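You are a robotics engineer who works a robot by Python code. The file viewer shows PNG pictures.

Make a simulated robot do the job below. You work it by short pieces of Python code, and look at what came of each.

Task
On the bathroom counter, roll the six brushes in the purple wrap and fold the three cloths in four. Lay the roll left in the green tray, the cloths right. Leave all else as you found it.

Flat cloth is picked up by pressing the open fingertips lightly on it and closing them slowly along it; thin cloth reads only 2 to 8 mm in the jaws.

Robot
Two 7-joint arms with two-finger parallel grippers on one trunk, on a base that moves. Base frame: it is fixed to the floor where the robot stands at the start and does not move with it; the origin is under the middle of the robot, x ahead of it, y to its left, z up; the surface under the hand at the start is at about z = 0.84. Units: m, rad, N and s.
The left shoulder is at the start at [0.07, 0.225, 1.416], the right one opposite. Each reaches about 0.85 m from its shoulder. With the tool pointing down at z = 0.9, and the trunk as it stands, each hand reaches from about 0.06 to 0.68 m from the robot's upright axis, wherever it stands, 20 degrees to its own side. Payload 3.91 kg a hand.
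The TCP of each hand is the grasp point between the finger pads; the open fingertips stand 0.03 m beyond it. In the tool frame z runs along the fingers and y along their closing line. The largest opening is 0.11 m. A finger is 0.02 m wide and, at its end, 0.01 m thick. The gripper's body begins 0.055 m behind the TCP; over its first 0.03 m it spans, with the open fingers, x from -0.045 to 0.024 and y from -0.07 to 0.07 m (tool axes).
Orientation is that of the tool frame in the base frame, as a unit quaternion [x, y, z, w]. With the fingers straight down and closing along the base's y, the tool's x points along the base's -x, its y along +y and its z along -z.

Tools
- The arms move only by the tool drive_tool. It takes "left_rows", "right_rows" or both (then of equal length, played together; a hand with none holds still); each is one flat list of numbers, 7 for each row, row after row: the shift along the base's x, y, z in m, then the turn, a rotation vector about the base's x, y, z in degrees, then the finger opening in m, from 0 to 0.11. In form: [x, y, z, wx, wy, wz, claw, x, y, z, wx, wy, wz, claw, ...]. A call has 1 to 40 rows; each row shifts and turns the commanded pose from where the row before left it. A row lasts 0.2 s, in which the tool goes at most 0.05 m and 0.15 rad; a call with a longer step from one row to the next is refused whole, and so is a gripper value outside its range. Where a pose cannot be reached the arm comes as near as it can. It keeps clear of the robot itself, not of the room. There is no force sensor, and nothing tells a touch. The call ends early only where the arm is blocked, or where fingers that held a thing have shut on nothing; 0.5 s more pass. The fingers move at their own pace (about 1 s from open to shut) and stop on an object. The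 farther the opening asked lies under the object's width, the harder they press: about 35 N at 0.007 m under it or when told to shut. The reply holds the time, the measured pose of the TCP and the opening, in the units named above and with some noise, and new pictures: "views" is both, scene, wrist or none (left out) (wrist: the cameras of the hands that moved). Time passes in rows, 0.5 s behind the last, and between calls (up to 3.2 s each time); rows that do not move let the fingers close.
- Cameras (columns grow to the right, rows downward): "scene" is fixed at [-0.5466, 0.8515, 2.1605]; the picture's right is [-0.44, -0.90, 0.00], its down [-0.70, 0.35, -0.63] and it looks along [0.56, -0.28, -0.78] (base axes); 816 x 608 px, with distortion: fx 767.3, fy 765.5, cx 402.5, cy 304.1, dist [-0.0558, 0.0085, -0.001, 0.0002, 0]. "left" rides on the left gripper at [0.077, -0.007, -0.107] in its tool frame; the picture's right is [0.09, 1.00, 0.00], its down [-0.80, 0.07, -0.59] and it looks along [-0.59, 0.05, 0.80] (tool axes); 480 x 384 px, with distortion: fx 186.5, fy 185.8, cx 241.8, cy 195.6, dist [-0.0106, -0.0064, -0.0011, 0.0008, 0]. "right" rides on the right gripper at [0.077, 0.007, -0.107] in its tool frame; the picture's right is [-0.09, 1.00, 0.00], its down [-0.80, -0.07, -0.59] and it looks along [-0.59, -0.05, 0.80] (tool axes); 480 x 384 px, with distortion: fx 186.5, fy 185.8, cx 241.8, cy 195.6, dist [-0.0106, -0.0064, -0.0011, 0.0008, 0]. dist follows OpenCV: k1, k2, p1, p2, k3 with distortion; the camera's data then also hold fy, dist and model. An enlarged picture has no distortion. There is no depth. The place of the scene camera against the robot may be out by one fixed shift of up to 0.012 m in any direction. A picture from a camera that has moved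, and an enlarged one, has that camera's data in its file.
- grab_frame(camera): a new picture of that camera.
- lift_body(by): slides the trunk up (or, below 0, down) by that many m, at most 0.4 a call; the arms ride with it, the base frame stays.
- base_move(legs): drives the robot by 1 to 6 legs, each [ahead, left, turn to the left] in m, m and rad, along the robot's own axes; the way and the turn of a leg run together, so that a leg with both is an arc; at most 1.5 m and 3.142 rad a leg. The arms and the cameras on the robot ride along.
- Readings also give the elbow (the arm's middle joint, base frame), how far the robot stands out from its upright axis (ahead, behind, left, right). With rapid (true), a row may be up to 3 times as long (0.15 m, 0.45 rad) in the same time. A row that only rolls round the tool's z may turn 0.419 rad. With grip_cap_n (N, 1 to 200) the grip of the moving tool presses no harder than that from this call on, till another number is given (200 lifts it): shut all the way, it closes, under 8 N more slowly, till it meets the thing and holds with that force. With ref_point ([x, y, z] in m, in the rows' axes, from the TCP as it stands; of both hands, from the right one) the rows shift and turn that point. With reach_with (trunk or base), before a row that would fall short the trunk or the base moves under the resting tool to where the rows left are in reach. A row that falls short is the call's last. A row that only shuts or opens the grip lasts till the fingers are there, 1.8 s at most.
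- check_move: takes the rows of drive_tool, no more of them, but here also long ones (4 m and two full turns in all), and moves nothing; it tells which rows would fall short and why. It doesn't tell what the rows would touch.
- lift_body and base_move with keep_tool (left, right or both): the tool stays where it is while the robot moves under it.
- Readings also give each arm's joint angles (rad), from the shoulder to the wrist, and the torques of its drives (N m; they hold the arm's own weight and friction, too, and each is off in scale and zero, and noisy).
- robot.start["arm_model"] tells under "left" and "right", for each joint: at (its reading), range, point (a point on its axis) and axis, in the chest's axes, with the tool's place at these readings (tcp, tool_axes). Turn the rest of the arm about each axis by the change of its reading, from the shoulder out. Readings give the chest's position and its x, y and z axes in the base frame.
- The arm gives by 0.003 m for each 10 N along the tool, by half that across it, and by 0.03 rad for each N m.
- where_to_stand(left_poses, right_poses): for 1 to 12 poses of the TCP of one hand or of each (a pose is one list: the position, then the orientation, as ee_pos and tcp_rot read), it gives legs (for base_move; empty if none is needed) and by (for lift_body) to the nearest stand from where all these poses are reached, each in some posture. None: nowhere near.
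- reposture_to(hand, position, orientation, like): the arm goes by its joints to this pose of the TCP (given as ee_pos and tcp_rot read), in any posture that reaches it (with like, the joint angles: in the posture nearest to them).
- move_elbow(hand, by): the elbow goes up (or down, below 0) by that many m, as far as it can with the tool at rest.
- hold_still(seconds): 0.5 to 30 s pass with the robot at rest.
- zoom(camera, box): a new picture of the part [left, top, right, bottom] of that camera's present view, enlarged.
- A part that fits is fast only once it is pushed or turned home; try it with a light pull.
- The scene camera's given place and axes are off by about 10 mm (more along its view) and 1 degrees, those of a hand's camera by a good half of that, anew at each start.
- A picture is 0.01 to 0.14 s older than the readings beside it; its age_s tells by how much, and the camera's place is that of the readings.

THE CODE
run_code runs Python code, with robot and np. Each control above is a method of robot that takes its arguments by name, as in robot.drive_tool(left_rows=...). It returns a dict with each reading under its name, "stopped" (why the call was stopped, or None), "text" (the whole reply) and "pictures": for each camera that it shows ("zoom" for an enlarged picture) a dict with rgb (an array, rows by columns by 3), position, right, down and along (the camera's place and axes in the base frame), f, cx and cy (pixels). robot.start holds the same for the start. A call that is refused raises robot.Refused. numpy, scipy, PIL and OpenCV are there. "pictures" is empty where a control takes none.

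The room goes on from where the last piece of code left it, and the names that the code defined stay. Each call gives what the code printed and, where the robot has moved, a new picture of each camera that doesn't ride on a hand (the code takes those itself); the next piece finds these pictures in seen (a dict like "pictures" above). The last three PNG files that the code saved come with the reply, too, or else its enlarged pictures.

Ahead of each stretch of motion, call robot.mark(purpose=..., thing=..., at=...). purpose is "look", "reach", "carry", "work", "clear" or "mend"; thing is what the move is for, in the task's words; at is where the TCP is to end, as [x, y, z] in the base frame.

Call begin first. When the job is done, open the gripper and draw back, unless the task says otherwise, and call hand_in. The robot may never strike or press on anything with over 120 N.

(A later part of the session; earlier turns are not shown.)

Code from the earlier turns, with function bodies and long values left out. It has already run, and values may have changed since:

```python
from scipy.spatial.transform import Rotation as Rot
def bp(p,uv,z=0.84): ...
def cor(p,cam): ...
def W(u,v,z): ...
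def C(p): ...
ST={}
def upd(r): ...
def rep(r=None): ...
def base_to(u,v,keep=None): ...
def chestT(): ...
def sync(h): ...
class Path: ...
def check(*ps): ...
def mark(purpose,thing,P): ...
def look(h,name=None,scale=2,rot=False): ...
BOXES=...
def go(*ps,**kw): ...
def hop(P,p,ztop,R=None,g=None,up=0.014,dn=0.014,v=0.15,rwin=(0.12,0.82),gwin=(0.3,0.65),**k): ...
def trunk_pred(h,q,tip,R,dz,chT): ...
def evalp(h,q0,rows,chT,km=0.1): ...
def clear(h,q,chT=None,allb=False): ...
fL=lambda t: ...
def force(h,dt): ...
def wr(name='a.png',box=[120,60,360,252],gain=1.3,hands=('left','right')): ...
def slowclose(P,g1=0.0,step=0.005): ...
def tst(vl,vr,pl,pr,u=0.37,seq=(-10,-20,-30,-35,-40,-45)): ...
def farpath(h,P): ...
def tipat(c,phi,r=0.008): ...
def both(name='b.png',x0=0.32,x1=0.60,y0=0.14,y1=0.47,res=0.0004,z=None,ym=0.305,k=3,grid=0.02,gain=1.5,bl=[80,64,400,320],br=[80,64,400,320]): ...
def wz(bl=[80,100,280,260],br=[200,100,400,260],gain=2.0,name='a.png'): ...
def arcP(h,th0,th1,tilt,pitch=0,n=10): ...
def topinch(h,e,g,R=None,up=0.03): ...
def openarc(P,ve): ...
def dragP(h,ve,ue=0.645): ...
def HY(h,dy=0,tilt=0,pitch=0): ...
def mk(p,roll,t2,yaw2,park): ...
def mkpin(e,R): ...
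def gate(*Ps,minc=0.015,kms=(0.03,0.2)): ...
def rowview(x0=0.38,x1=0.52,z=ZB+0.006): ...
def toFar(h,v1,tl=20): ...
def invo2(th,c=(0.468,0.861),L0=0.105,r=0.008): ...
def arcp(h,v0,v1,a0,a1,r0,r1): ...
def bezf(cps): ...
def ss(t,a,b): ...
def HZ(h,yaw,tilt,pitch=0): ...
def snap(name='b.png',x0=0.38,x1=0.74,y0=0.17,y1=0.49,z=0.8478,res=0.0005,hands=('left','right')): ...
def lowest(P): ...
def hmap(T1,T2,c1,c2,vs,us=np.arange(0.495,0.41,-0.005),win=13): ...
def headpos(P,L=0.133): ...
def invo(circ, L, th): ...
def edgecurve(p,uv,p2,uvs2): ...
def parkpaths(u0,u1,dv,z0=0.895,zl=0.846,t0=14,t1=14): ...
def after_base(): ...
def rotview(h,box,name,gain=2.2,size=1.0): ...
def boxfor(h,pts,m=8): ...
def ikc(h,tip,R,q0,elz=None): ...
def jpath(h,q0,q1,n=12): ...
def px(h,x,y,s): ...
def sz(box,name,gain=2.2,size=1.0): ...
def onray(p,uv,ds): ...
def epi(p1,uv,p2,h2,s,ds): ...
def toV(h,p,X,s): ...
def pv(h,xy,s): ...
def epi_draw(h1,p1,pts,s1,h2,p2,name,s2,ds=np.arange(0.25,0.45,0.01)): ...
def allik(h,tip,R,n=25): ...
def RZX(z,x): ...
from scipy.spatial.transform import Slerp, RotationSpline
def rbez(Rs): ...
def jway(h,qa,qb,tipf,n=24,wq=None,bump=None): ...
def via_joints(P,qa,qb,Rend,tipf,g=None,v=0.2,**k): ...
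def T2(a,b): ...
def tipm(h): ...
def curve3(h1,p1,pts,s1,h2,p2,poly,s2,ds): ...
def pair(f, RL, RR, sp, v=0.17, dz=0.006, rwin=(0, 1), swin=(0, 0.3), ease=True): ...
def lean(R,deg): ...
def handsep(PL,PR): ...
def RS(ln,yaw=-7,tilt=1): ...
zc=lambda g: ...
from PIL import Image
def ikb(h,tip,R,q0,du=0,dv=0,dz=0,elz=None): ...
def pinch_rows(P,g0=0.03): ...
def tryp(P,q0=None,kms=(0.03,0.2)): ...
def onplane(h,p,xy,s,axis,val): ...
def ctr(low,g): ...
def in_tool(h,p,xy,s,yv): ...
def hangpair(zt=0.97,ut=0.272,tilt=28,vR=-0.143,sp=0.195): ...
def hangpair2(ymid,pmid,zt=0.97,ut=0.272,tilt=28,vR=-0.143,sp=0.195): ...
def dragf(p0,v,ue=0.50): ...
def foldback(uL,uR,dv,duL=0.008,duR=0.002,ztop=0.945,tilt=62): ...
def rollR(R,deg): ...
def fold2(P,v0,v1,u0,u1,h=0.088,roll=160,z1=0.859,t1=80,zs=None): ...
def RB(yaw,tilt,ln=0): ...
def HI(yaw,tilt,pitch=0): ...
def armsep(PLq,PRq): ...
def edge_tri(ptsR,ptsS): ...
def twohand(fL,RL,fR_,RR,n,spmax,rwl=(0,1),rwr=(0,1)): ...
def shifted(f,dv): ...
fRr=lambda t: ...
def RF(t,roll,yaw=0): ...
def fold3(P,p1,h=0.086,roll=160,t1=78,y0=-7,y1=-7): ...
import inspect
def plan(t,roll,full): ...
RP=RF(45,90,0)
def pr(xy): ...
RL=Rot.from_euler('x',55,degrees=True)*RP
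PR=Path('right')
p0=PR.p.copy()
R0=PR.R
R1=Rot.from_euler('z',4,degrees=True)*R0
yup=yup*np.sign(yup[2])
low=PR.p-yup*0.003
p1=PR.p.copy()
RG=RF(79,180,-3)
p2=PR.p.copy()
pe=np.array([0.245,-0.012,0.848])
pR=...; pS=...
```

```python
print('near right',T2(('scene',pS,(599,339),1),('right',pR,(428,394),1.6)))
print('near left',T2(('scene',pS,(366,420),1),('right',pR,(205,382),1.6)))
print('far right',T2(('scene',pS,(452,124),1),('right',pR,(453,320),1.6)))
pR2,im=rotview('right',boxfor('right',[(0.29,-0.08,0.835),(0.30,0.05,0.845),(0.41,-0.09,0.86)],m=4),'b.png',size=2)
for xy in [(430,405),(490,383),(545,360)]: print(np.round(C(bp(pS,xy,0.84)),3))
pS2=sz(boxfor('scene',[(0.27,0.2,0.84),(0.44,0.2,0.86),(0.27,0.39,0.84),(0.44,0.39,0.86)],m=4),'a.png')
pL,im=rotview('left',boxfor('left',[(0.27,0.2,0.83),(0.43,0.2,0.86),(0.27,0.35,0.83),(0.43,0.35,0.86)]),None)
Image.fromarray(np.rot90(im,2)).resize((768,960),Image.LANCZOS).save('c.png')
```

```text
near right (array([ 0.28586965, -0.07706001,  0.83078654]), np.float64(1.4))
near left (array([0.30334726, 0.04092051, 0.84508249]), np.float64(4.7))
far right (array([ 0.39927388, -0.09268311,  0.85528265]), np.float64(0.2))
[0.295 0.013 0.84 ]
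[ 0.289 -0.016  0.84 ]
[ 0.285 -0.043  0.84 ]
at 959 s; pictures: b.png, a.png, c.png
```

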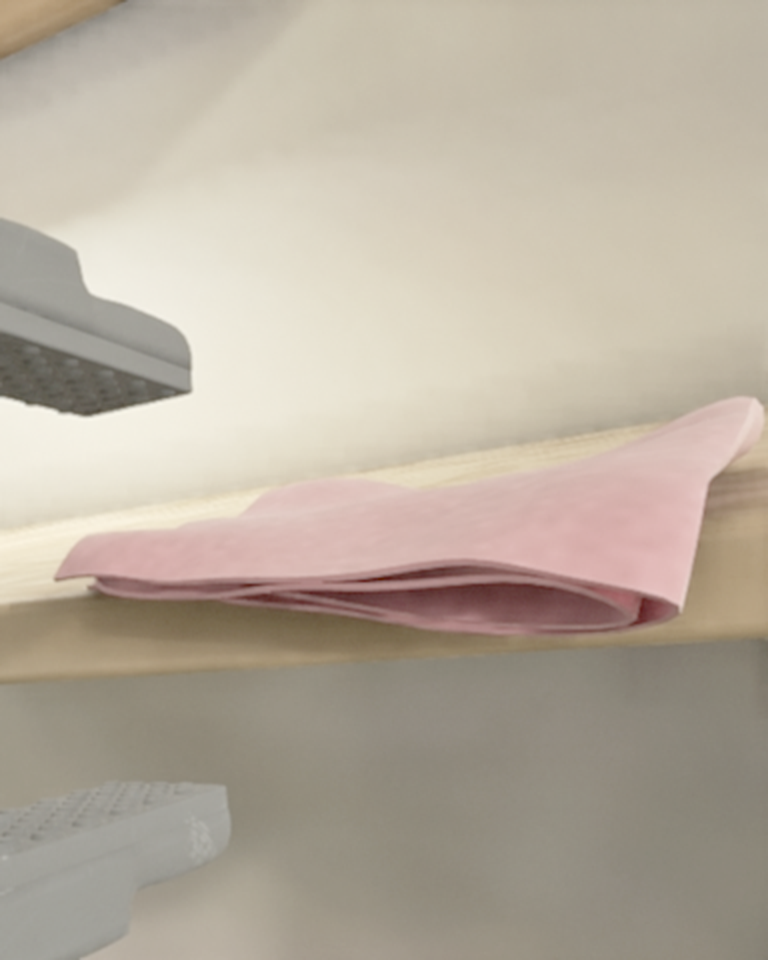

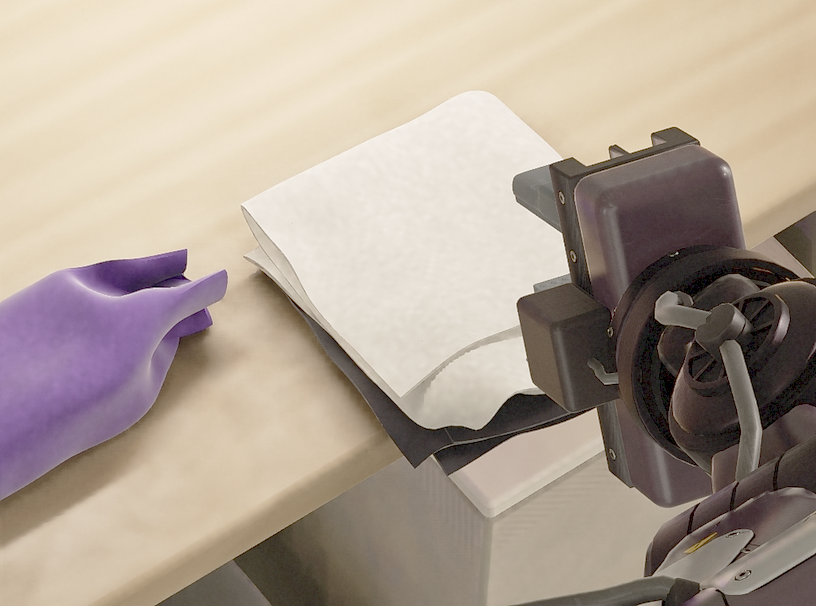

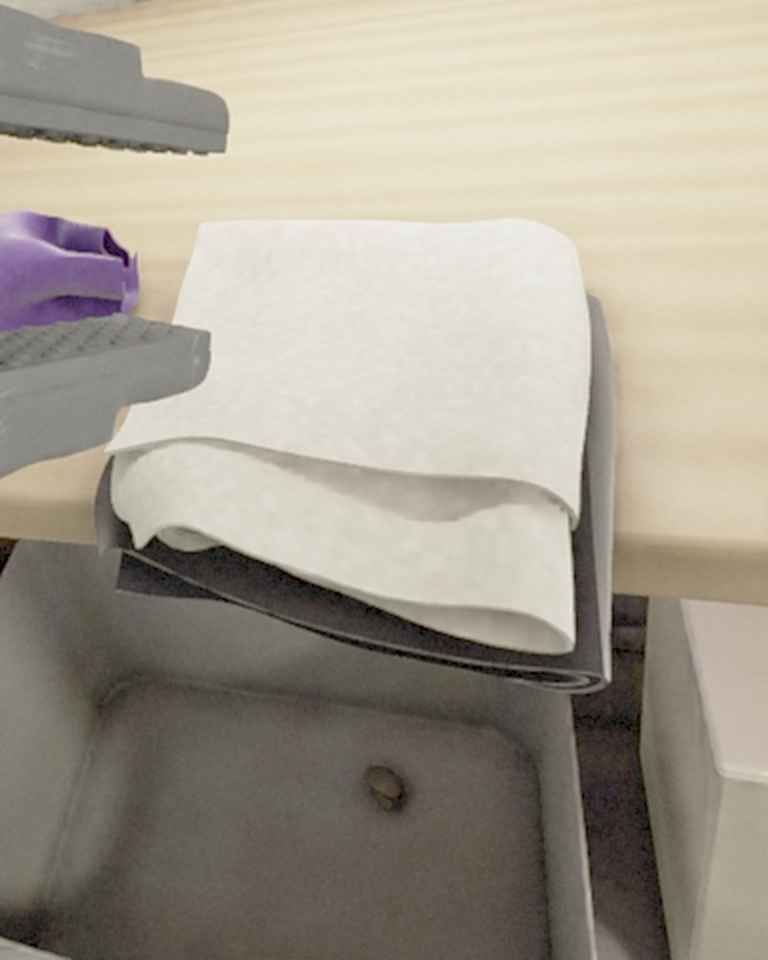

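```python
PR=Path('right'); RG=RF(79,180,-7); pg=np.array([0.3088,-0.020,0.842])
PR.curve(bezf([PR.p,[0.27,-0.016,0.843],pg]),RG,g=0.045,v=0.1)
if gate(PR,minc=0.012,kms=(0.1,)):
    mark('reach','pink cloth',PR); go(PR,grip_cap_n=200)
    PR=Path('right'); PR.hold(1,0.0); PR.hold(1,0.0); go(PR,grip_cap_n=12)
    if ST['right_grip_width']>0.0035:
        PR=Path('right'); p0=PR.p.copy()
        PR.curve(bezf([p0,p0+[0.0,0,0.04],p0+[0.05,0.0,0.08],p0+[0.06,0.0,0.135]]),RF(72,180,0),v=0.16)
        if gate(PR,minc=0.012,kms=(0.1,)):
            mark('carry','pink cloth',PR); go(PR,grip_cap_n=12)
    pS=sz(boxfor('scene',[(0.28,-0.12,0.84),(0.44,-0.12,0.98),(0.28,0.09,0.84),(0.44,0.09,0.98)],m=6),'a.png')
    pR,im=rotview('right',[0,0,480,384],'b.png',size=1.3)
print(BOXES)
qL0=[0.2,0.5,-0.6,1.6,0.3,-0.8,-0.3]; qR0=ST['right_joint angles']
qRo=[0.3,0.9,-1.2,1.6,0.5,-0.6,-0.5]
for du,dv in [(0,0.30),(0.06,0.30)]:
    print('--',du,dv)
    ikb('right',[0.4056,0.371,0.845],HZ('right',0,15),qRo,du,dv,0)
    ikb('left',[0.405,0.60,0.845],HZ('left',0,15),qRo,du,dv,0)
    for t,u,z in [(55,0.42,1.30),(48,0.68,1.25),(35,0.60,1.185)]:
        ikb('right',[u,0.235,z],HZ('right',0,t),qRo,du,dv,0.1)
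        ikb('left',[u,0.46,z],HZ('left',0,t),qRo,du,dv,0.1)
```

```text
right 5 err 0.000  cam 0.081 j6 0.35..0.43 |j5| 0.59 end [-0.44 -0.11 -0.47  1.46  0.59  0.35 -1.57]
5 rows: every row is in reach
["right joints allow a turn about the tool's z of: [0.0, -1.92]"]
right tip [ 0.3089 -0.0193  0.8413] err mm [ 0.2  0.7 -0.7] deg [-0.3 -0.  -0.1] g 0.0444 el [-0.18 -0.12  1.06] q [-0.45 -0.12 -0.46  1.46  0.58  0.36 -1.58]
rows 5 chest z 1.3397 clock 961.0 wall 2s 21:58
right clear 0.087 ('body', 'counter')
["right joints allow a turn about the tool's z of: [0.0, -1.92]"]
right tip [ 0.3092 -0.0191  0.843 ] err mm [0.4 0.7 0.9] deg [ 0.1 -0.2  0.3] g 0.0048 el [-0.18 -0.12  1.06] q [-0.45 -0.11 -0.46  1.47  0.57  0.36 -1.57]
rows 2 chest z 1.3397 clock 964.5 wall 10s 21:58
right clear 0.087 ('body', 'counter')
right 7 err 0.000  cam 0.081 j6 -0.30..0.30 |j5| 0.64 end [-0.33  0.1  -0.6   1.95  0.64 -0.3  -1.69]
7 rows: every row is in reach
["right joints allow a turn about the tool's z of: [0.349, -1.745]"]
right tip [ 0.3692 -0.0195  0.9763] err mm [ 0.4  0.5 -0.7] deg [-0.2  0.   0.2] g 0.0046 el [-0.17 -0.14  1.06] q [-0.42 -0.02 -0.49  1.97  0.51 -0.26 -1.78]
rows 7 chest z 1.3397 clock 966.3 wall 7s 21:58
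right clear 0.110 ('body', 'counter')
{'shelf': ([0.498, -0.005, 1.148], [0.76, 0.516, 1.205]), 'wall': ([0.737, -2, 0], [1.0, 2, 3]), 'rack': ([0.48, 0.72, 0], [0.8, 1.5, 1.7]), 'counter': ([0.314, -0.135, 0.81], [0.76, 0.632, 0.8396]), 'vanity': ([0.39, -0.9, 0], [0.8, -0.14, 0.8])}
-- 0 0.3
right du 0.00 dz 0.00 e 0.0000 0.000 [ 0.36 -0.06 -0.61  1.28 -0.04 -1.39 -0.92] el [0.05 0.17 1.07] cl 0.069 ('body', 'counter')
left du 0.00 dz 0.00 e 0.0000 0.000 [ 0.72  0.72 -0.98  1.4  -1.09 -0.67  0.26] el [0.09 0.77 1.17] cl 0.069 ('body', 'counter')
right du 0.00 dz 0.10 e 0.0000 0.000 [ 0.43  0.4  -0.57  2.25  0.38 -1.6  -1.26] el [0.06 0.03 1.19] cl 0.206 ('body', 'shelf')
left du 0.00 dz 0.10 e 0.0000 0.000 [ 0.55  0.42 -0.72  2.21  0.36 -1.63 -1.11] el [0.09 0.7  1.21] cl 0.206 ('body', 'shelf')
right du 0.00 dz 0.10 e 0.0000 0.000 [ 1.03  0.12 -0.44  0.99 -0.42 -1.09 -0.78] el [0.2  0.11 1.3 ] cl 0.050 ('body', 'shelf')
left du 0.00 dz 0.10 e 0.0000 0.000 [ 1.05  0.06 -0.48  0.96 -0.34 -1.1  -0.8 ] el [0.2  0.6  1.31] cl 0.050 ('body', 'shelf')
right du 0.00 dz 0.10 e 0.0000 0.000 [ 0.76  0.   -0.23  1.26 -0.22 -1.4  -1.13] el [0.15 0.14 1.24] cl 0.010 ('body', 'shelf')
left du 0.00 dz 0.10 e 0.0000 0.000 [ 0.79 -0.03 -0.31  1.22 -0.18 -1.4  -1.08] el [0.16 0.58 1.24] cl 0.010 ('body', 'shelf')
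-- 0.06 0.3
right du 0.06 dz 0.00 e 0.0000 0.000 [ 0.21  0.03 -0.71  1.5   0.07 -1.45 -0.93] el [0.07 0.14 1.05] cl 0.069 ('body', 'counter')
left du 0.06 dz 0.00 e 0.0000 0.000 [ 0.64  0.86 -1.03  1.65 -1.07 -0.69  0.39] el [0.12 0.81 1.18] cl 0.069 ('body', 'counter')
right du 0.06 dz 0.10 e 0.0000 0.000 [ 0.46  0.62 -0.74  2.44  0.5  -1.68 -1.14] el [ 0.12 -0.02  1.22] cl 0.206 ('body', 'shelf')
left du 0.06 dz 0.10 e 0.0000 0.000 [ 0.6   0.59 -0.88  2.4   0.41 -1.73 -0.96] el [0.15 0.74 1.23] cl 0.206 ('body', 'shelf')
right du 0.06 dz 0.10 e 0.0000 0.000 [ 0.79  0.11 -0.33  1.37 -0.31 -1.28 -0.94] el [0.22 0.11 1.24] cl 0.050 ('body', 'shelf')
left du 0.06 dz 0.10 e 0.0000 0.000 [ 0.82  0.08 -0.41  1.33 -0.24 -1.28 -0.93] el [0.22 0.61 1.25] cl 0.050 ('body', 'shelf')
right du 0.06 dz 0.10 e 0.0000 0.000 [ 1.16  0.46 -0.95  1.37 -1.33 -0.84  0.5 ] el [0.25 0.02 1.34] cl 0.010 ('body', 'shelf')
left du 0.06 dz 0.10 e 0.0000 0.000 [ 1.15  0.36 -0.91  1.31 -1.35 -0.92  0.5 ] el [0.26 0.68 1.33] cl 0.010 ('body', 'shelf')
at 967 s; pictures: scene, a.png, b.png
```

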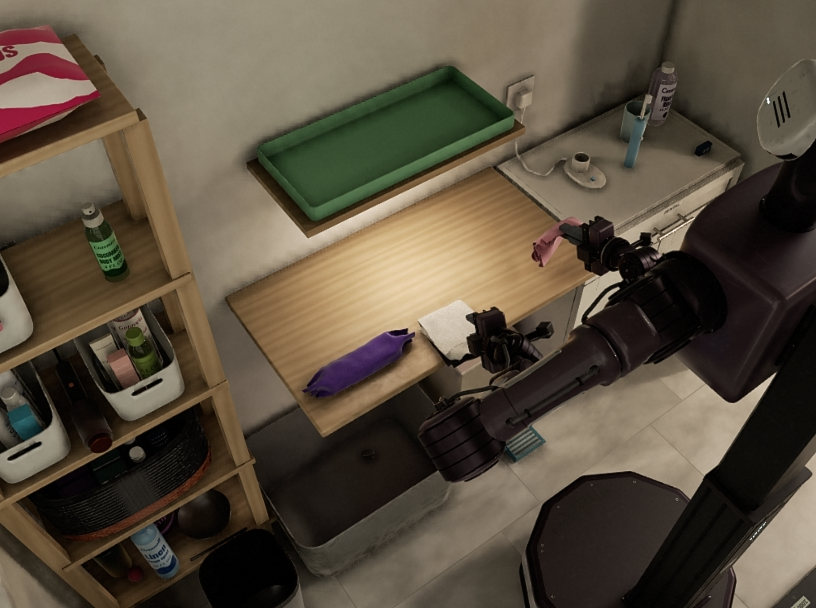

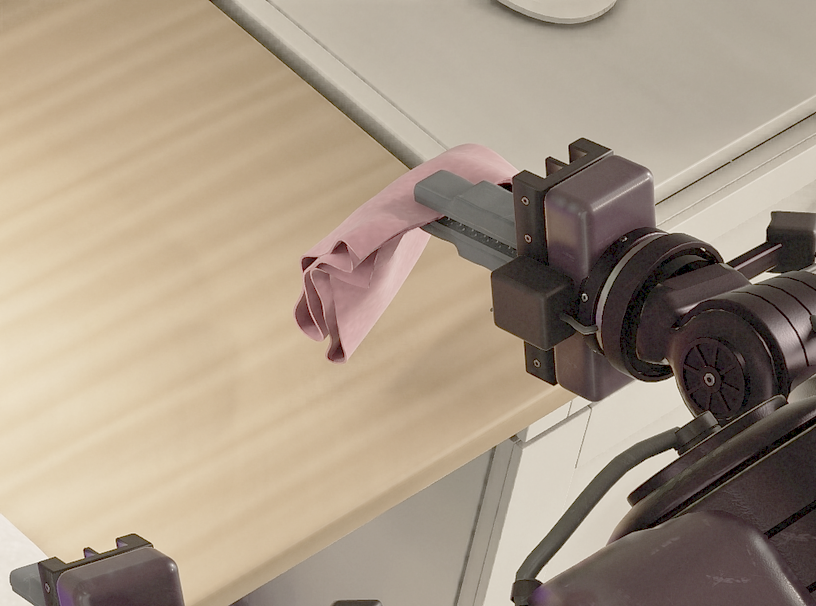

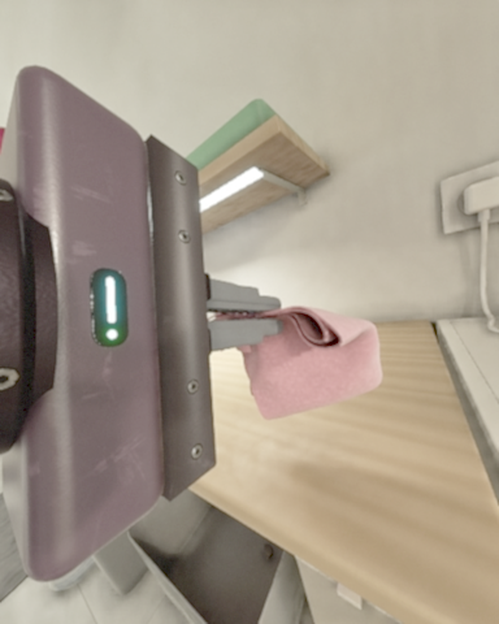

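```python
print('low corner',T2(('scene',pS,(338,361),1),('right',pR,(268,418),1.3)))
print('far right',np.round(onplane('right',pR,(378,385),1.3,1,-0.085),3))
P=Path('right'); P.p=P.p+[0.01,0.29,0]; mark('carry','pink cloth',P)
r=base_to(-0.125,0.356); after_base(); rep(); print(r.get('stopped'))
pS=sz(boxfor('scene',[(0.28,0.19,0.84),(0.44,0.19,0.98),(0.28,0.38,0.84),(0.44,0.38,0.98)],m=6),'a.png')
pR,im=rotview('right',[60,0,420,288],'b.png',size=1.6)
print(np.round(tipm('right'),4),np.round(tipm('left'),4))
```

```text
low corner (array([0.37711184, 0.01555123, 0.87135753]), np.float64(3.3))
far right [ 0.35  -0.085  0.939]
left p [0.2777 0.5862 0.9669] z [ 0.792 -0.204 -0.575] y [-0.56  0.14 -0.82] g 0.0299 el [-0.029  0.871  1.274] q [ 0.4   1.4  -1.48  2.25  0.52 -0.55  2.58]
right p [0.3541 0.2726 0.9859] z [ 0.95   0.008 -0.311] y [-0.31 -0.   -0.95] g 0.0046 el [-0.158  0.144  1.059] q [-0.42 -0.02 -0.5   1.97  0.51 -0.25 -1.78]
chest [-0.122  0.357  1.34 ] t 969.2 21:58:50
None
Traceback (most recent call last):
  File "code445", line 7, in <module>
    print(np.round(tipm('right'),4),np.round(tipm('left'),4))
          ~~~~~~~~^^^^^^^^^^^^^^^^^
ValueError: setting an array element with a sequence. The requested array has an inhomogeneous shape after 2 dimensions. The detected shape was (2, 3) + inhomogeneous part.
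at 970 s; pictures: scene, a.png, b.png
```

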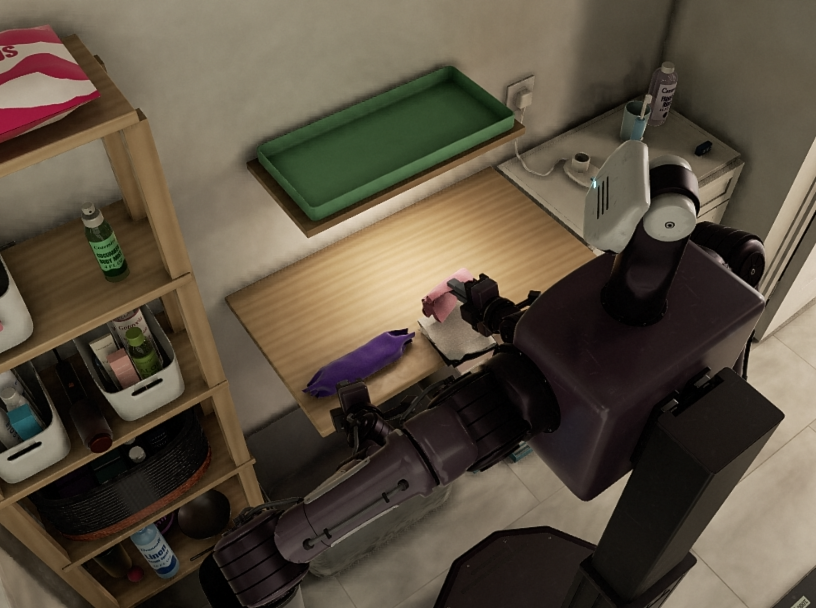

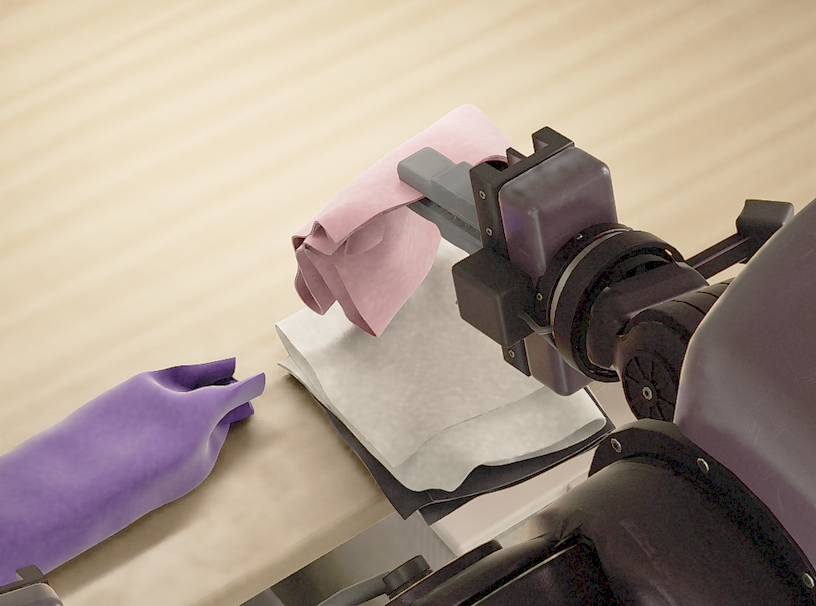

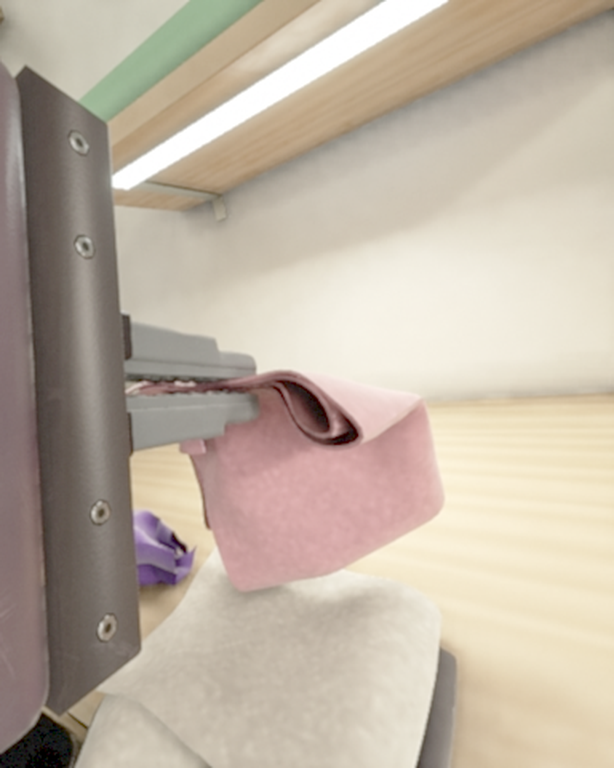

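```python
PR=Path('right'); p0=PR.p.copy(); pe=np.array([0.307,0.268,0.868])
tl=lambda t: np.interp(t,[0,0.3,0.7,1],[72,64,64,77])
PR.curve(bezf([p0,[0.47,0.272,0.995],[0.46,0.270,0.915],[0.36,0.268,0.895],[0.33,0.268,0.876],pe]),v=0.11,fR=lambda t:RF(tl(t),180,0))
print([np.round(r[0],3) for r in PR.rows[::2]])
best=None
for sgn in (1,-1):
    PL=Path('left'); pl=PL.p.copy(); R0=PL.R
    Ra=rollR(R0,180); Rb=HZ('left',0,18); sl=Slerp([0,1],Rot.concatenate([Ra,Rb]))
    PL.curve(bezf([pl,pl+[0.02,0.01,0.02],[0.39,0.60,0.97],[0.395,0.602,0.925]]),g=0.08,v=0.15,fR=lambda t:rollR(sl(t),sgn*180*(1-t)))
    Q,s=evalp('left',ST['left_joint angles'],PL.rows,chestT(),0.1); print(sgn,len(Q),s,np.round(Q[-1],2))
    if abs(Q[-1][6])<1.6 and 'err 0.00' in s: best=PL
PL=best
if PL is not None and gate(PL,PR,minc=0.012,kms=(0.1,)):
    mark('carry','pink cloth',PR); go(PL,PR,grip_cap_n=12)
    pS=sz(boxfor('scene',[(0.27,0.19,0.84),(0.44,0.19,0.88),(0.27,0.38,0.84),(0.44,0.38,0.88)],m=6),'a.png')
    pR,im=rotview('right',[60,0,420,288],'b.png',size=1.6)
```

```text
[array([0.392, 0.273, 0.978]), array([0.43 , 0.272, 0.97 ]), array([0.421, 0.27 , 0.932]), array([0.387, 0.269, 0.905]), array([0.35 , 0.268, 0.886]), array([0.315, 0.268, 0.871])]
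1 26 err 0.173  cam 0.081 j6 -2.01..-0.55 |j5| 1.47 [ 0.03  0.5  -0.05  1.93  1.47 -2.01  3.  ]
-1 23 err 0.000  cam 0.081 j6 -0.71..-0.56 |j5| 1.22 [ 0.89  0.91 -1.11  1.71 -1.22 -0.59  0.54]
left 23 err 0.000  cam 0.081 j6 -0.71..-0.56 |j5| 1.22 end [ 0.89  0.91 -1.11  1.71 -1.22 -0.59  0.54]
right 12 err 0.000 coun 0.052(body,r7) cam 0.081 j6 -0.49..0.10 |j5| 0.81 end [-0.38  0.23 -0.78  1.64  0.81  0.1  -1.38]
23 rows: every row is in reach
["left joints allow a turn about the tool's z of: [3.84, -2.443]", "right joints allow a turn about the tool's z of: [0.698, -1.745]"]
left tip [0.3946 0.6017 0.9258] err mm [-0.4 -0.3  0.8] deg [ 0.1 -0.  -0.1] g 0.081 el [0.11 0.81 1.26] q [ 1.11  0.96 -1.41  1.75 -1.14 -0.5   0.64]
right tip [0.3069 0.2675 0.868 ] err mm [-0.1 -0.5 -0. ] deg [-0.  -0.1  0. ] g 0.0046 el [-0.19  0.13  1.08] q [-0.55  0.03 -0.49  1.69  0.5   0.22 -1.59]
rows 23 chest z 1.3396 clock 974.8 wall 24s 21:59
left clear 0.102 ('body', 'rack')
right clear 0.104 ('body', 'counter')
at 975 s; pictures: scene, a.png, b.png
```

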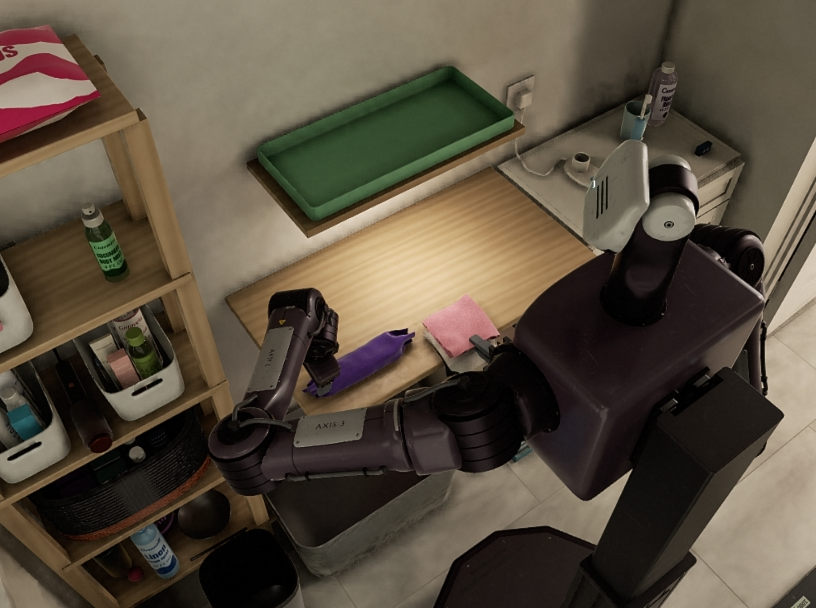

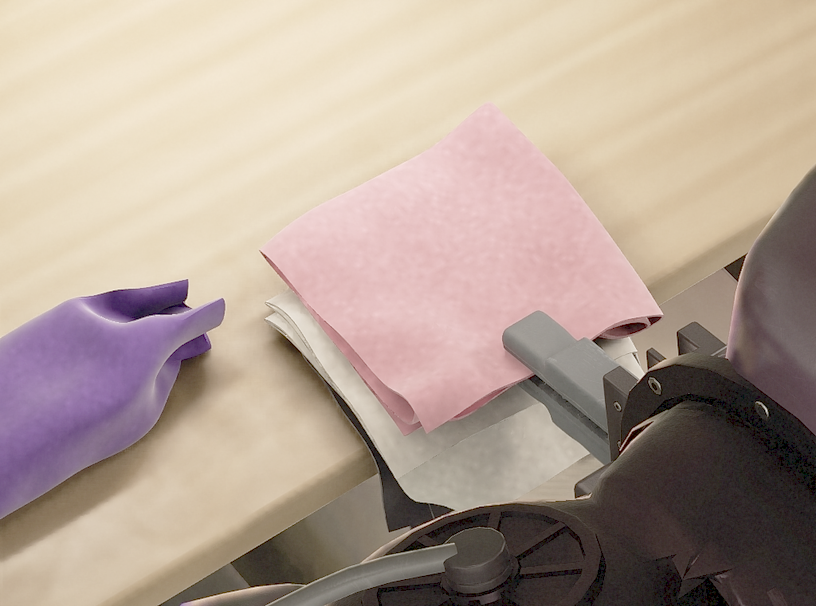

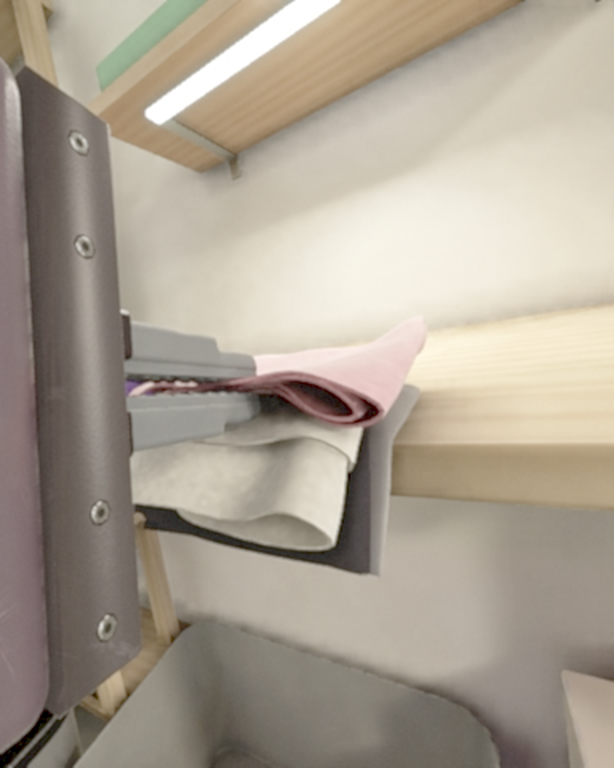

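```python
PR=Path('right'); R1=PR.R; yup=R1.apply([0,1,0]); yup=yup*np.sign(yup[2]); low=PR.p-yup*0.0023
for g in (0.018,0.034): PR._add(low+yup*g/2,R1,g)
PR.hold(2); p1=PR.p.copy()
PR.line(p1+[-0.042,0,0.001],v=0.09,ease=(True,False))
p2=PR.p.copy(); pe=np.array([0.395,0.372,0.93])
PR.curve(bezf([p2,p2+[-0.025,0.0,0.03],[0.25,0.30,0.99],[0.37,0.365,0.985],pe]),HZ('right',0,18),g=0.08,v=0.2,ease=(False,True),rwin=(0.15,0.95),gwin=(0.4,1))
if gate(PR,minc=0.012,kms=(0.1,)):
    mark('reach','roll',PR); go(PR,grip_cap_n=200)
    pS=sz(boxfor('scene',[(0.27,0.19,0.84),(0.46,0.19,0.88),(0.27,0.64,0.84),(0.46,0.64,0.88)],m=2),'a.png')
    pR,im=rotview('right',boxfor('right',[(0.33,0.32,0.84),(0.47,0.32,0.84),(0.33,0.46,0.86),(0.47,0.46,0.86),(0.40,0.37,0.93)]),'b.png',size=1.6)
    pL,im=rotview('left',boxfor('left',[(0.33,0.65,0.84),(0.47,0.65,0.84),(0.33,0.51,0.86),(0.47,0.51,0.86),(0.40,0.60,0.93)]),'c.png',size=1.6)
```

```text
right 16 err 0.025  cam 0.069 j6 -1.60..0.20 |j5| 1.47 end [ 0.28  0.   -0.71  1.61  0.29 -1.6  -1.14]
16 rows: right hand would fall short: row 13, 14, 15 (row 13: the arm would meet the robot's body; short by 0.031 m and 0.122 rad; another posture of the arm reaches the last pose; with reach_with the robot looks for a place from which the rows are in reach)
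GATE CLOSED
at 975 s; pictures: scene
```

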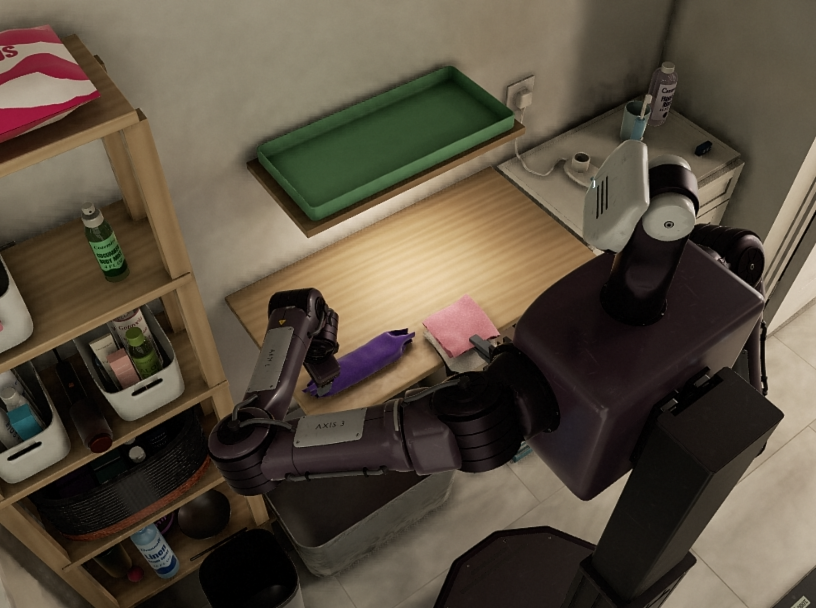

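```python
PR=Path('right'); R1=PR.R; yup=R1.apply([0,1,0]); yup=yup*np.sign(yup[2]); low=PR.p-yup*0.0023
for g in (0.018,0.034): PR._add(low+yup*g/2,R1,g)
PR.hold(2); p1=PR.p.copy()
PR.line(p1+[-0.04,0,0.001],v=0.09,ease=(True,False))
p2=PR.p.copy()
PR.curve(bezf([p2,p2+[-0.02,0.0,0.01],[0.25,0.275,0.94],[0.30,0.285,0.96]]),HZ('right',0,58),g=0.06,v=0.2,ease=(False,True),rwin=(0.15,1),gwin=(0.4,1))
if gate(PR,minc=0.012,kms=(0.1,)):
    mark('clear','pink cloth',PR); go(PR,grip_cap_n=200)
    robot.mark(purpose='reach',thing='roll',at=[float(x) for x in W(0.39,0.372,0.96)])
    upd(robot.move_elbow(hand='right',by=0.09)); sync('right'); rep()
    PR=Path('right'); p2=PR.p.copy(); pe=np.array([0.395,0.372,0.93])
    PR.curve(bezf([p2,[0.37,0.36,0.97],pe]),HZ('right',0,18),g=0.08,v=0.2)
    if gate(PR,minc=0.012,kms=(0.1,)):
        mark('reach','roll',PR); go(PR,grip_cap_n=200)
    pS=sz(boxfor('scene',[(0.27,0.19,0.84),(0.46,0.19,0.88),(0.27,0.64,0.84),(0.46,0.64,0.88)],m=2),'a.png')
    pR,im=rotview('right',boxfor('right',[(0.33,0.32,0.84),(0.47,0.32,0.84),(0.33,0.46,0.86),(0.47,0.46,0.86),(0.40,0.37,0.93)]),'b.png',size=1.6)
    pL,im=rotview('left',boxfor('left',[(0.33,0.65,0.84),(0.47,0.65,0.84),(0.33,0.51,0.86),(0.47,0.51,0.86),(0.40,0.60,0.93)]),'c.png',size=1.6)
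```

```text
right 11 err 0.000  cam 0.081 j6 -0.47..0.20 |j5| 0.84 end [-0.49  0.08 -0.73  2.13  0.84 -0.47 -1.89]
11 rows: every row is in reach
["right joints allow a turn about the tool's z of: [0.0, -1.396]"]
right tip [0.2994 0.2839 0.9604] err mm [-0.6 -1.1  0.4] deg [-0.  -0.1  0. ] g 0.0596 el [-0.22  0.17  1.09] q [-0.64 -0.09 -0.6   2.16  0.65 -0.4  -2.  ]
rows 11 chest z 1.3404 clock 977.5 wall 9s 22:00
right clear 0.166 ('body', 'counter')
left p [0.3856 0.6013 0.9538] z [ 0.307  0.002 -0.952] y [0.95 0.   0.31] g 0.081 el [0.113 0.813 1.259] q [ 1.11  0.95 -1.41  1.74 -1.13 -0.5   0.64]
right p [0.2741 0.2842 0.9759] z [ 0.849  0.    -0.528] y [-0.53 -0.   -0.85] g 0.0596 el [-0.218  0.166  1.092] q [-0.64 -0.09 -0.6   2.15  0.65 -0.39 -1.99]
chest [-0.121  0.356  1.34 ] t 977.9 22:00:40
right 7 err 0.011  cam 0.081 j6 -1.58..-0.48 |j5| 1.47 end [ 0.45 -0.14 -0.87  1.37  1.37 -1.58 -2.06]
7 rows: every row is in reach
["right joints allow a turn about the tool's z of: [5.061, -3.316]"]
right tip [0.3947 0.3721 0.9298] err mm [-0.3  0.2 -0.1] deg [-0.2  0.2 -0. ] g 0.0803 el [0.07 0.15 1.07] q [ 0.4  -0.03 -0.87  1.52  0.9  -1.62 -1.6 ]
rows 7 chest z 1.3392 clock 982.1 wall 4s 22:00
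right clear 0.103 ('body', 'shelf')
at 982 s; pictures: scene, a.png, b.png, c.png
```

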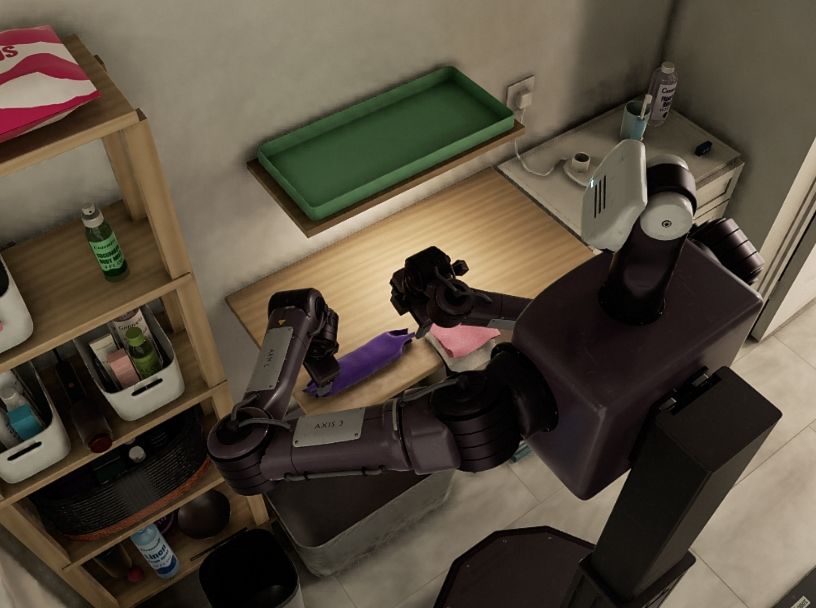

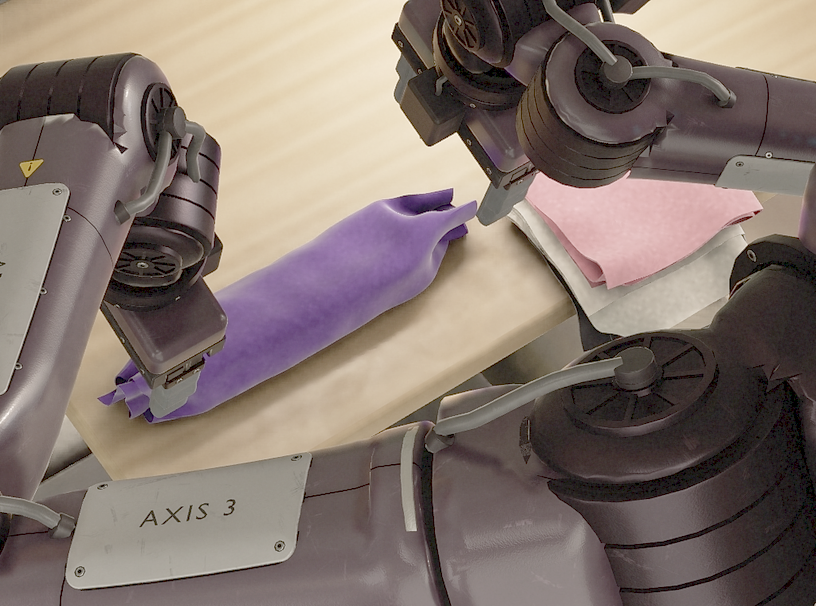

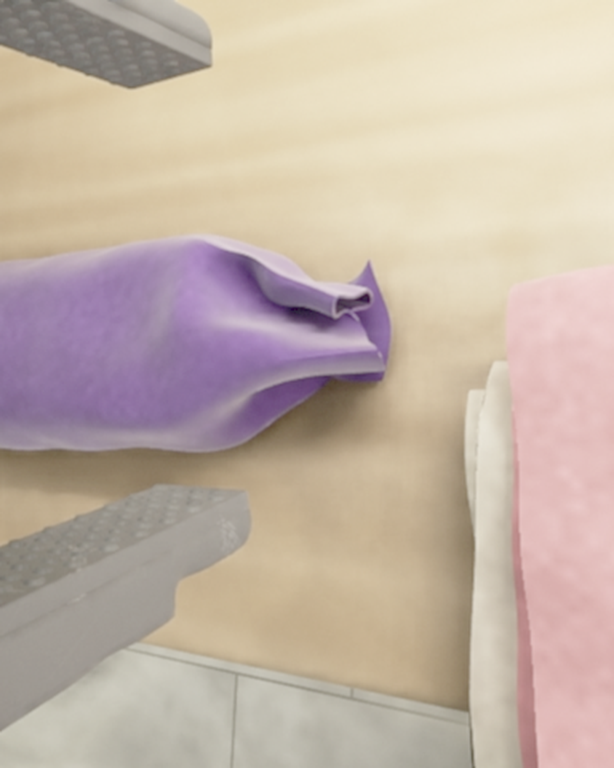

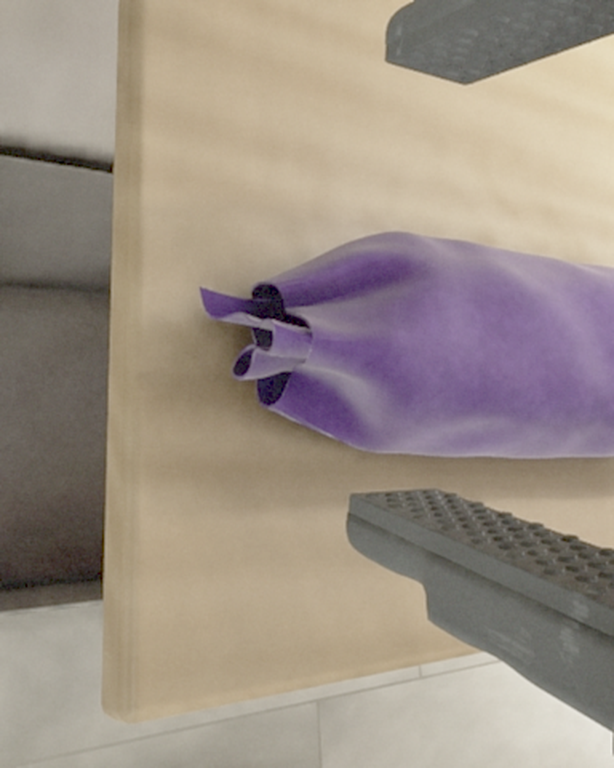

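```python
print('R near top',T2(('scene',pS,(474,201),1),('right',pR,(382,352),1.6)))
print('R far top',T2(('scene',pS,(453,188),1),('right',pR,(371,295),1.6)))
print('R low near',T2(('scene',pS,(467,234),1),('right',pR,(383,379),1.6)))
print('R low far',np.round(onplane('right',pR,(370,262),1.6,2,0.842),3),'shoulder',[np.round(onplane('right',pR,xy,1.6,2,0.858),3) for xy in [(205,237),(215,450)]])
print('L tip',T2(('scene',pS,(98,399),1),('left',pL,(202,289),1.6)))
print('L',[np.round(onplane('left',pL,xy,1.6,2,z),3) for xy,z in [((262,287),0.848),((266,402),0.848),((237,370),0.865),((390,233),0.858),((375,452),0.858)]])
print('pile',[np.round(onplane('right',pR,xy,1.6,2,z),3) for xy,z in [((470,392),0.85),((495,363),0.855),((510,287),0.865),((470,700),0.85)]])
for by in (0.0,):
    PR=Path('right'); PR.line([0.405,0.372,0.846],HZ('right',0,14),v=0.12); PR.curve(bezf([PR.p,[0.405,0.372,0.95],[0.40,0.372,1.05],[0.42,0.33,1.2]]),HZ('right',0,60),v=0.2)
    Q,s=evalp('right',ST['right_joint angles'],PR.rows,chestT(),0.1); print(s); print(np.round(Q[::2],2)); check(PR)
```

```text
R near top (array([0.39524295, 0.35388183, 0.86598683]), np.float64(1.0))
R far top (array([0.41156646, 0.35771341, 0.86418787]), np.float64(1.0))
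R low near (array([0.39370116, 0.3614184 , 0.83938013]), np.float64(2.4))
R low far [0.428 0.365 0.842] shoulder [array([0.436, 0.411, 0.858]), array([0.371, 0.402, 0.858])]
L tip (array([0.41586119, 0.61729291, 0.8484193 ]), np.float64(0.7))
L [array([0.418, 0.6  , 0.848]), array([0.386, 0.6  , 0.848]), array([0.391, 0.614, 0.865]), array([0.436, 0.564, 0.858]), array([0.371, 0.574, 0.858])]
pile [array([0.389, 0.338, 0.85 ]), array([0.395, 0.331, 0.855]), array([0.41 , 0.325, 0.865]), array([0.32, 0.34, 0.85])]
err 0.000  cam 0.052 j6 -1.67..-1.40 |j5| 0.82
[[ 0.37 -0.06 -0.82  1.49  0.82 -1.58 -1.56]
 [ 0.32 -0.12 -0.71  1.37  0.65 -1.47 -1.5 ]
 [ 0.31 -0.15 -0.64  1.28  0.51 -1.4  -1.41]
 [ 0.31 -0.02 -0.78  1.48  0.51 -1.45 -1.29]
 [ 0.42  0.16 -0.98  1.73  0.54 -1.52 -1.12]
 [ 0.61  0.31 -1.14  1.91  0.53 -1.58 -0.93]
 [ 0.77  0.41 -1.21  2.05  0.45 -1.64 -0.78]
 [ 0.87  0.47 -1.17  2.15  0.36 -1.67 -0.72]]
16 rows: every row is in reach
at 982 s; pictures: scene
```

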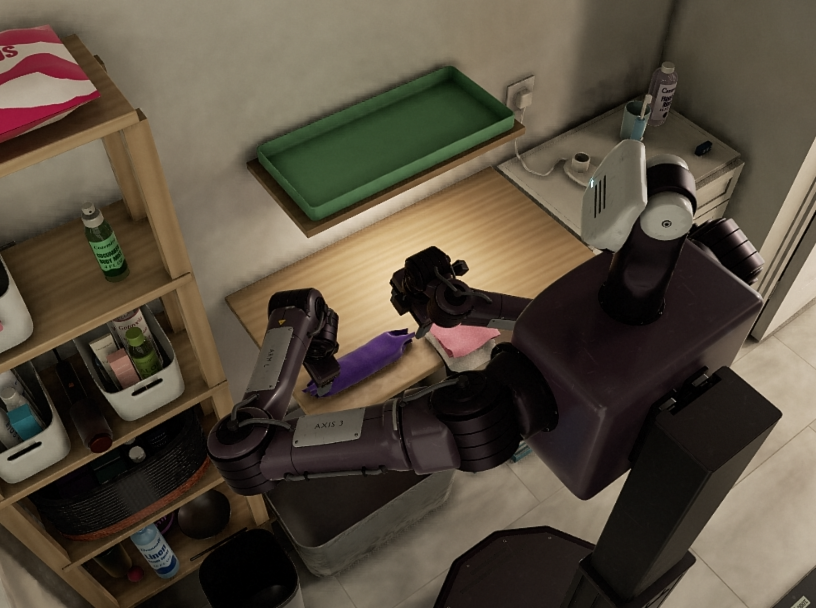

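```python
T0=10
PL=Path('left'); PR=Path('right')
zc=lambda g: 0.8425+(g/2+0.008)*np.sin(np.radians(T0))
PL.curve(bezf([PL.p,[0.402,0.597,0.89],[0.403,0.596,zc(0.07)]]),HZ('left',0,T0),g=0.07,v=0.1,n=6)
PR.curve(bezf([PR.p,[0.404,0.372,0.89],[0.406,0.372,zc(0.07)]]),HZ('right',0,T0),g=0.07,v=0.1,n=6)
print(lowest(PL),lowest(PR))
if gate(PL,PR,minc=0.012,kms=(0.1,)):
    mark('reach','roll',PR); go(PL,PR,grip_cap_n=200)
    pR,im=rotview('right',boxfor('right',[(0.34,0.33,0.84),(0.47,0.33,0.84),(0.34,0.44,0.86),(0.47,0.44,0.86)]),'b.png',size=1.6)
    pL,im=rotview('left',boxfor('left',[(0.34,0.64,0.84),(0.47,0.64,0.84),(0.34,0.53,0.86),(0.47,0.53,0.86)]),'c.png',size=1.6)
print(robot.start['arm_model']['right'].keys() if isinstance(robot.start['arm_model']['right'],dict) else '')
```

```text
[64, 52, 37, 21, 9, 3] [68, 55, 39, 23, 9, 3]
left 6 err 0.000  cam 0.081 j6 -0.49..-0.45 |j5| 1.13 end [ 0.99  0.77 -1.36  1.41 -1.12 -0.45  0.47]
right 6 err 0.000  cam 0.080 j6 -1.59..-1.47 |j5| 0.82 end [ 0.35 -0.17 -0.6   1.24  0.45 -1.47 -1.39]
6 rows: every row is in reach
["left joints allow a turn about the tool's z of: [4.014, -5.76]", "right joints allow a turn about the tool's z of: [0.0, -4.538]"]
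left tip [0.4029 0.5955 0.8496] err mm [-0.  -0.4 -0.3] deg [-0.2  0.1 -0.1] g 0.0689 el [0.14 0.78 1.23] q [ 1.05  0.78 -1.45  1.43 -1.09 -0.42  0.52]
right tip [0.406  0.3717 0.8505] err mm [-0.  -0.1  0.5] deg [-0.3  0.  -0. ] g 0.0704 el [0.06 0.18 1.07] q [ 0.34 -0.13 -0.6   1.28  0.22 -1.48 -1.18]
rows 6 chest z 1.3402 clock 985.2 wall 4s 22:01
left clear 0.079 ('body', 'rack')
right clear 0.083 ('body', 'counter')
dict_keys(['at', 'range', 'point', 'axis', 'slides', 'tcp', 'tool_axes'])
at 985 s; pictures: scene, b.png, c.png
```

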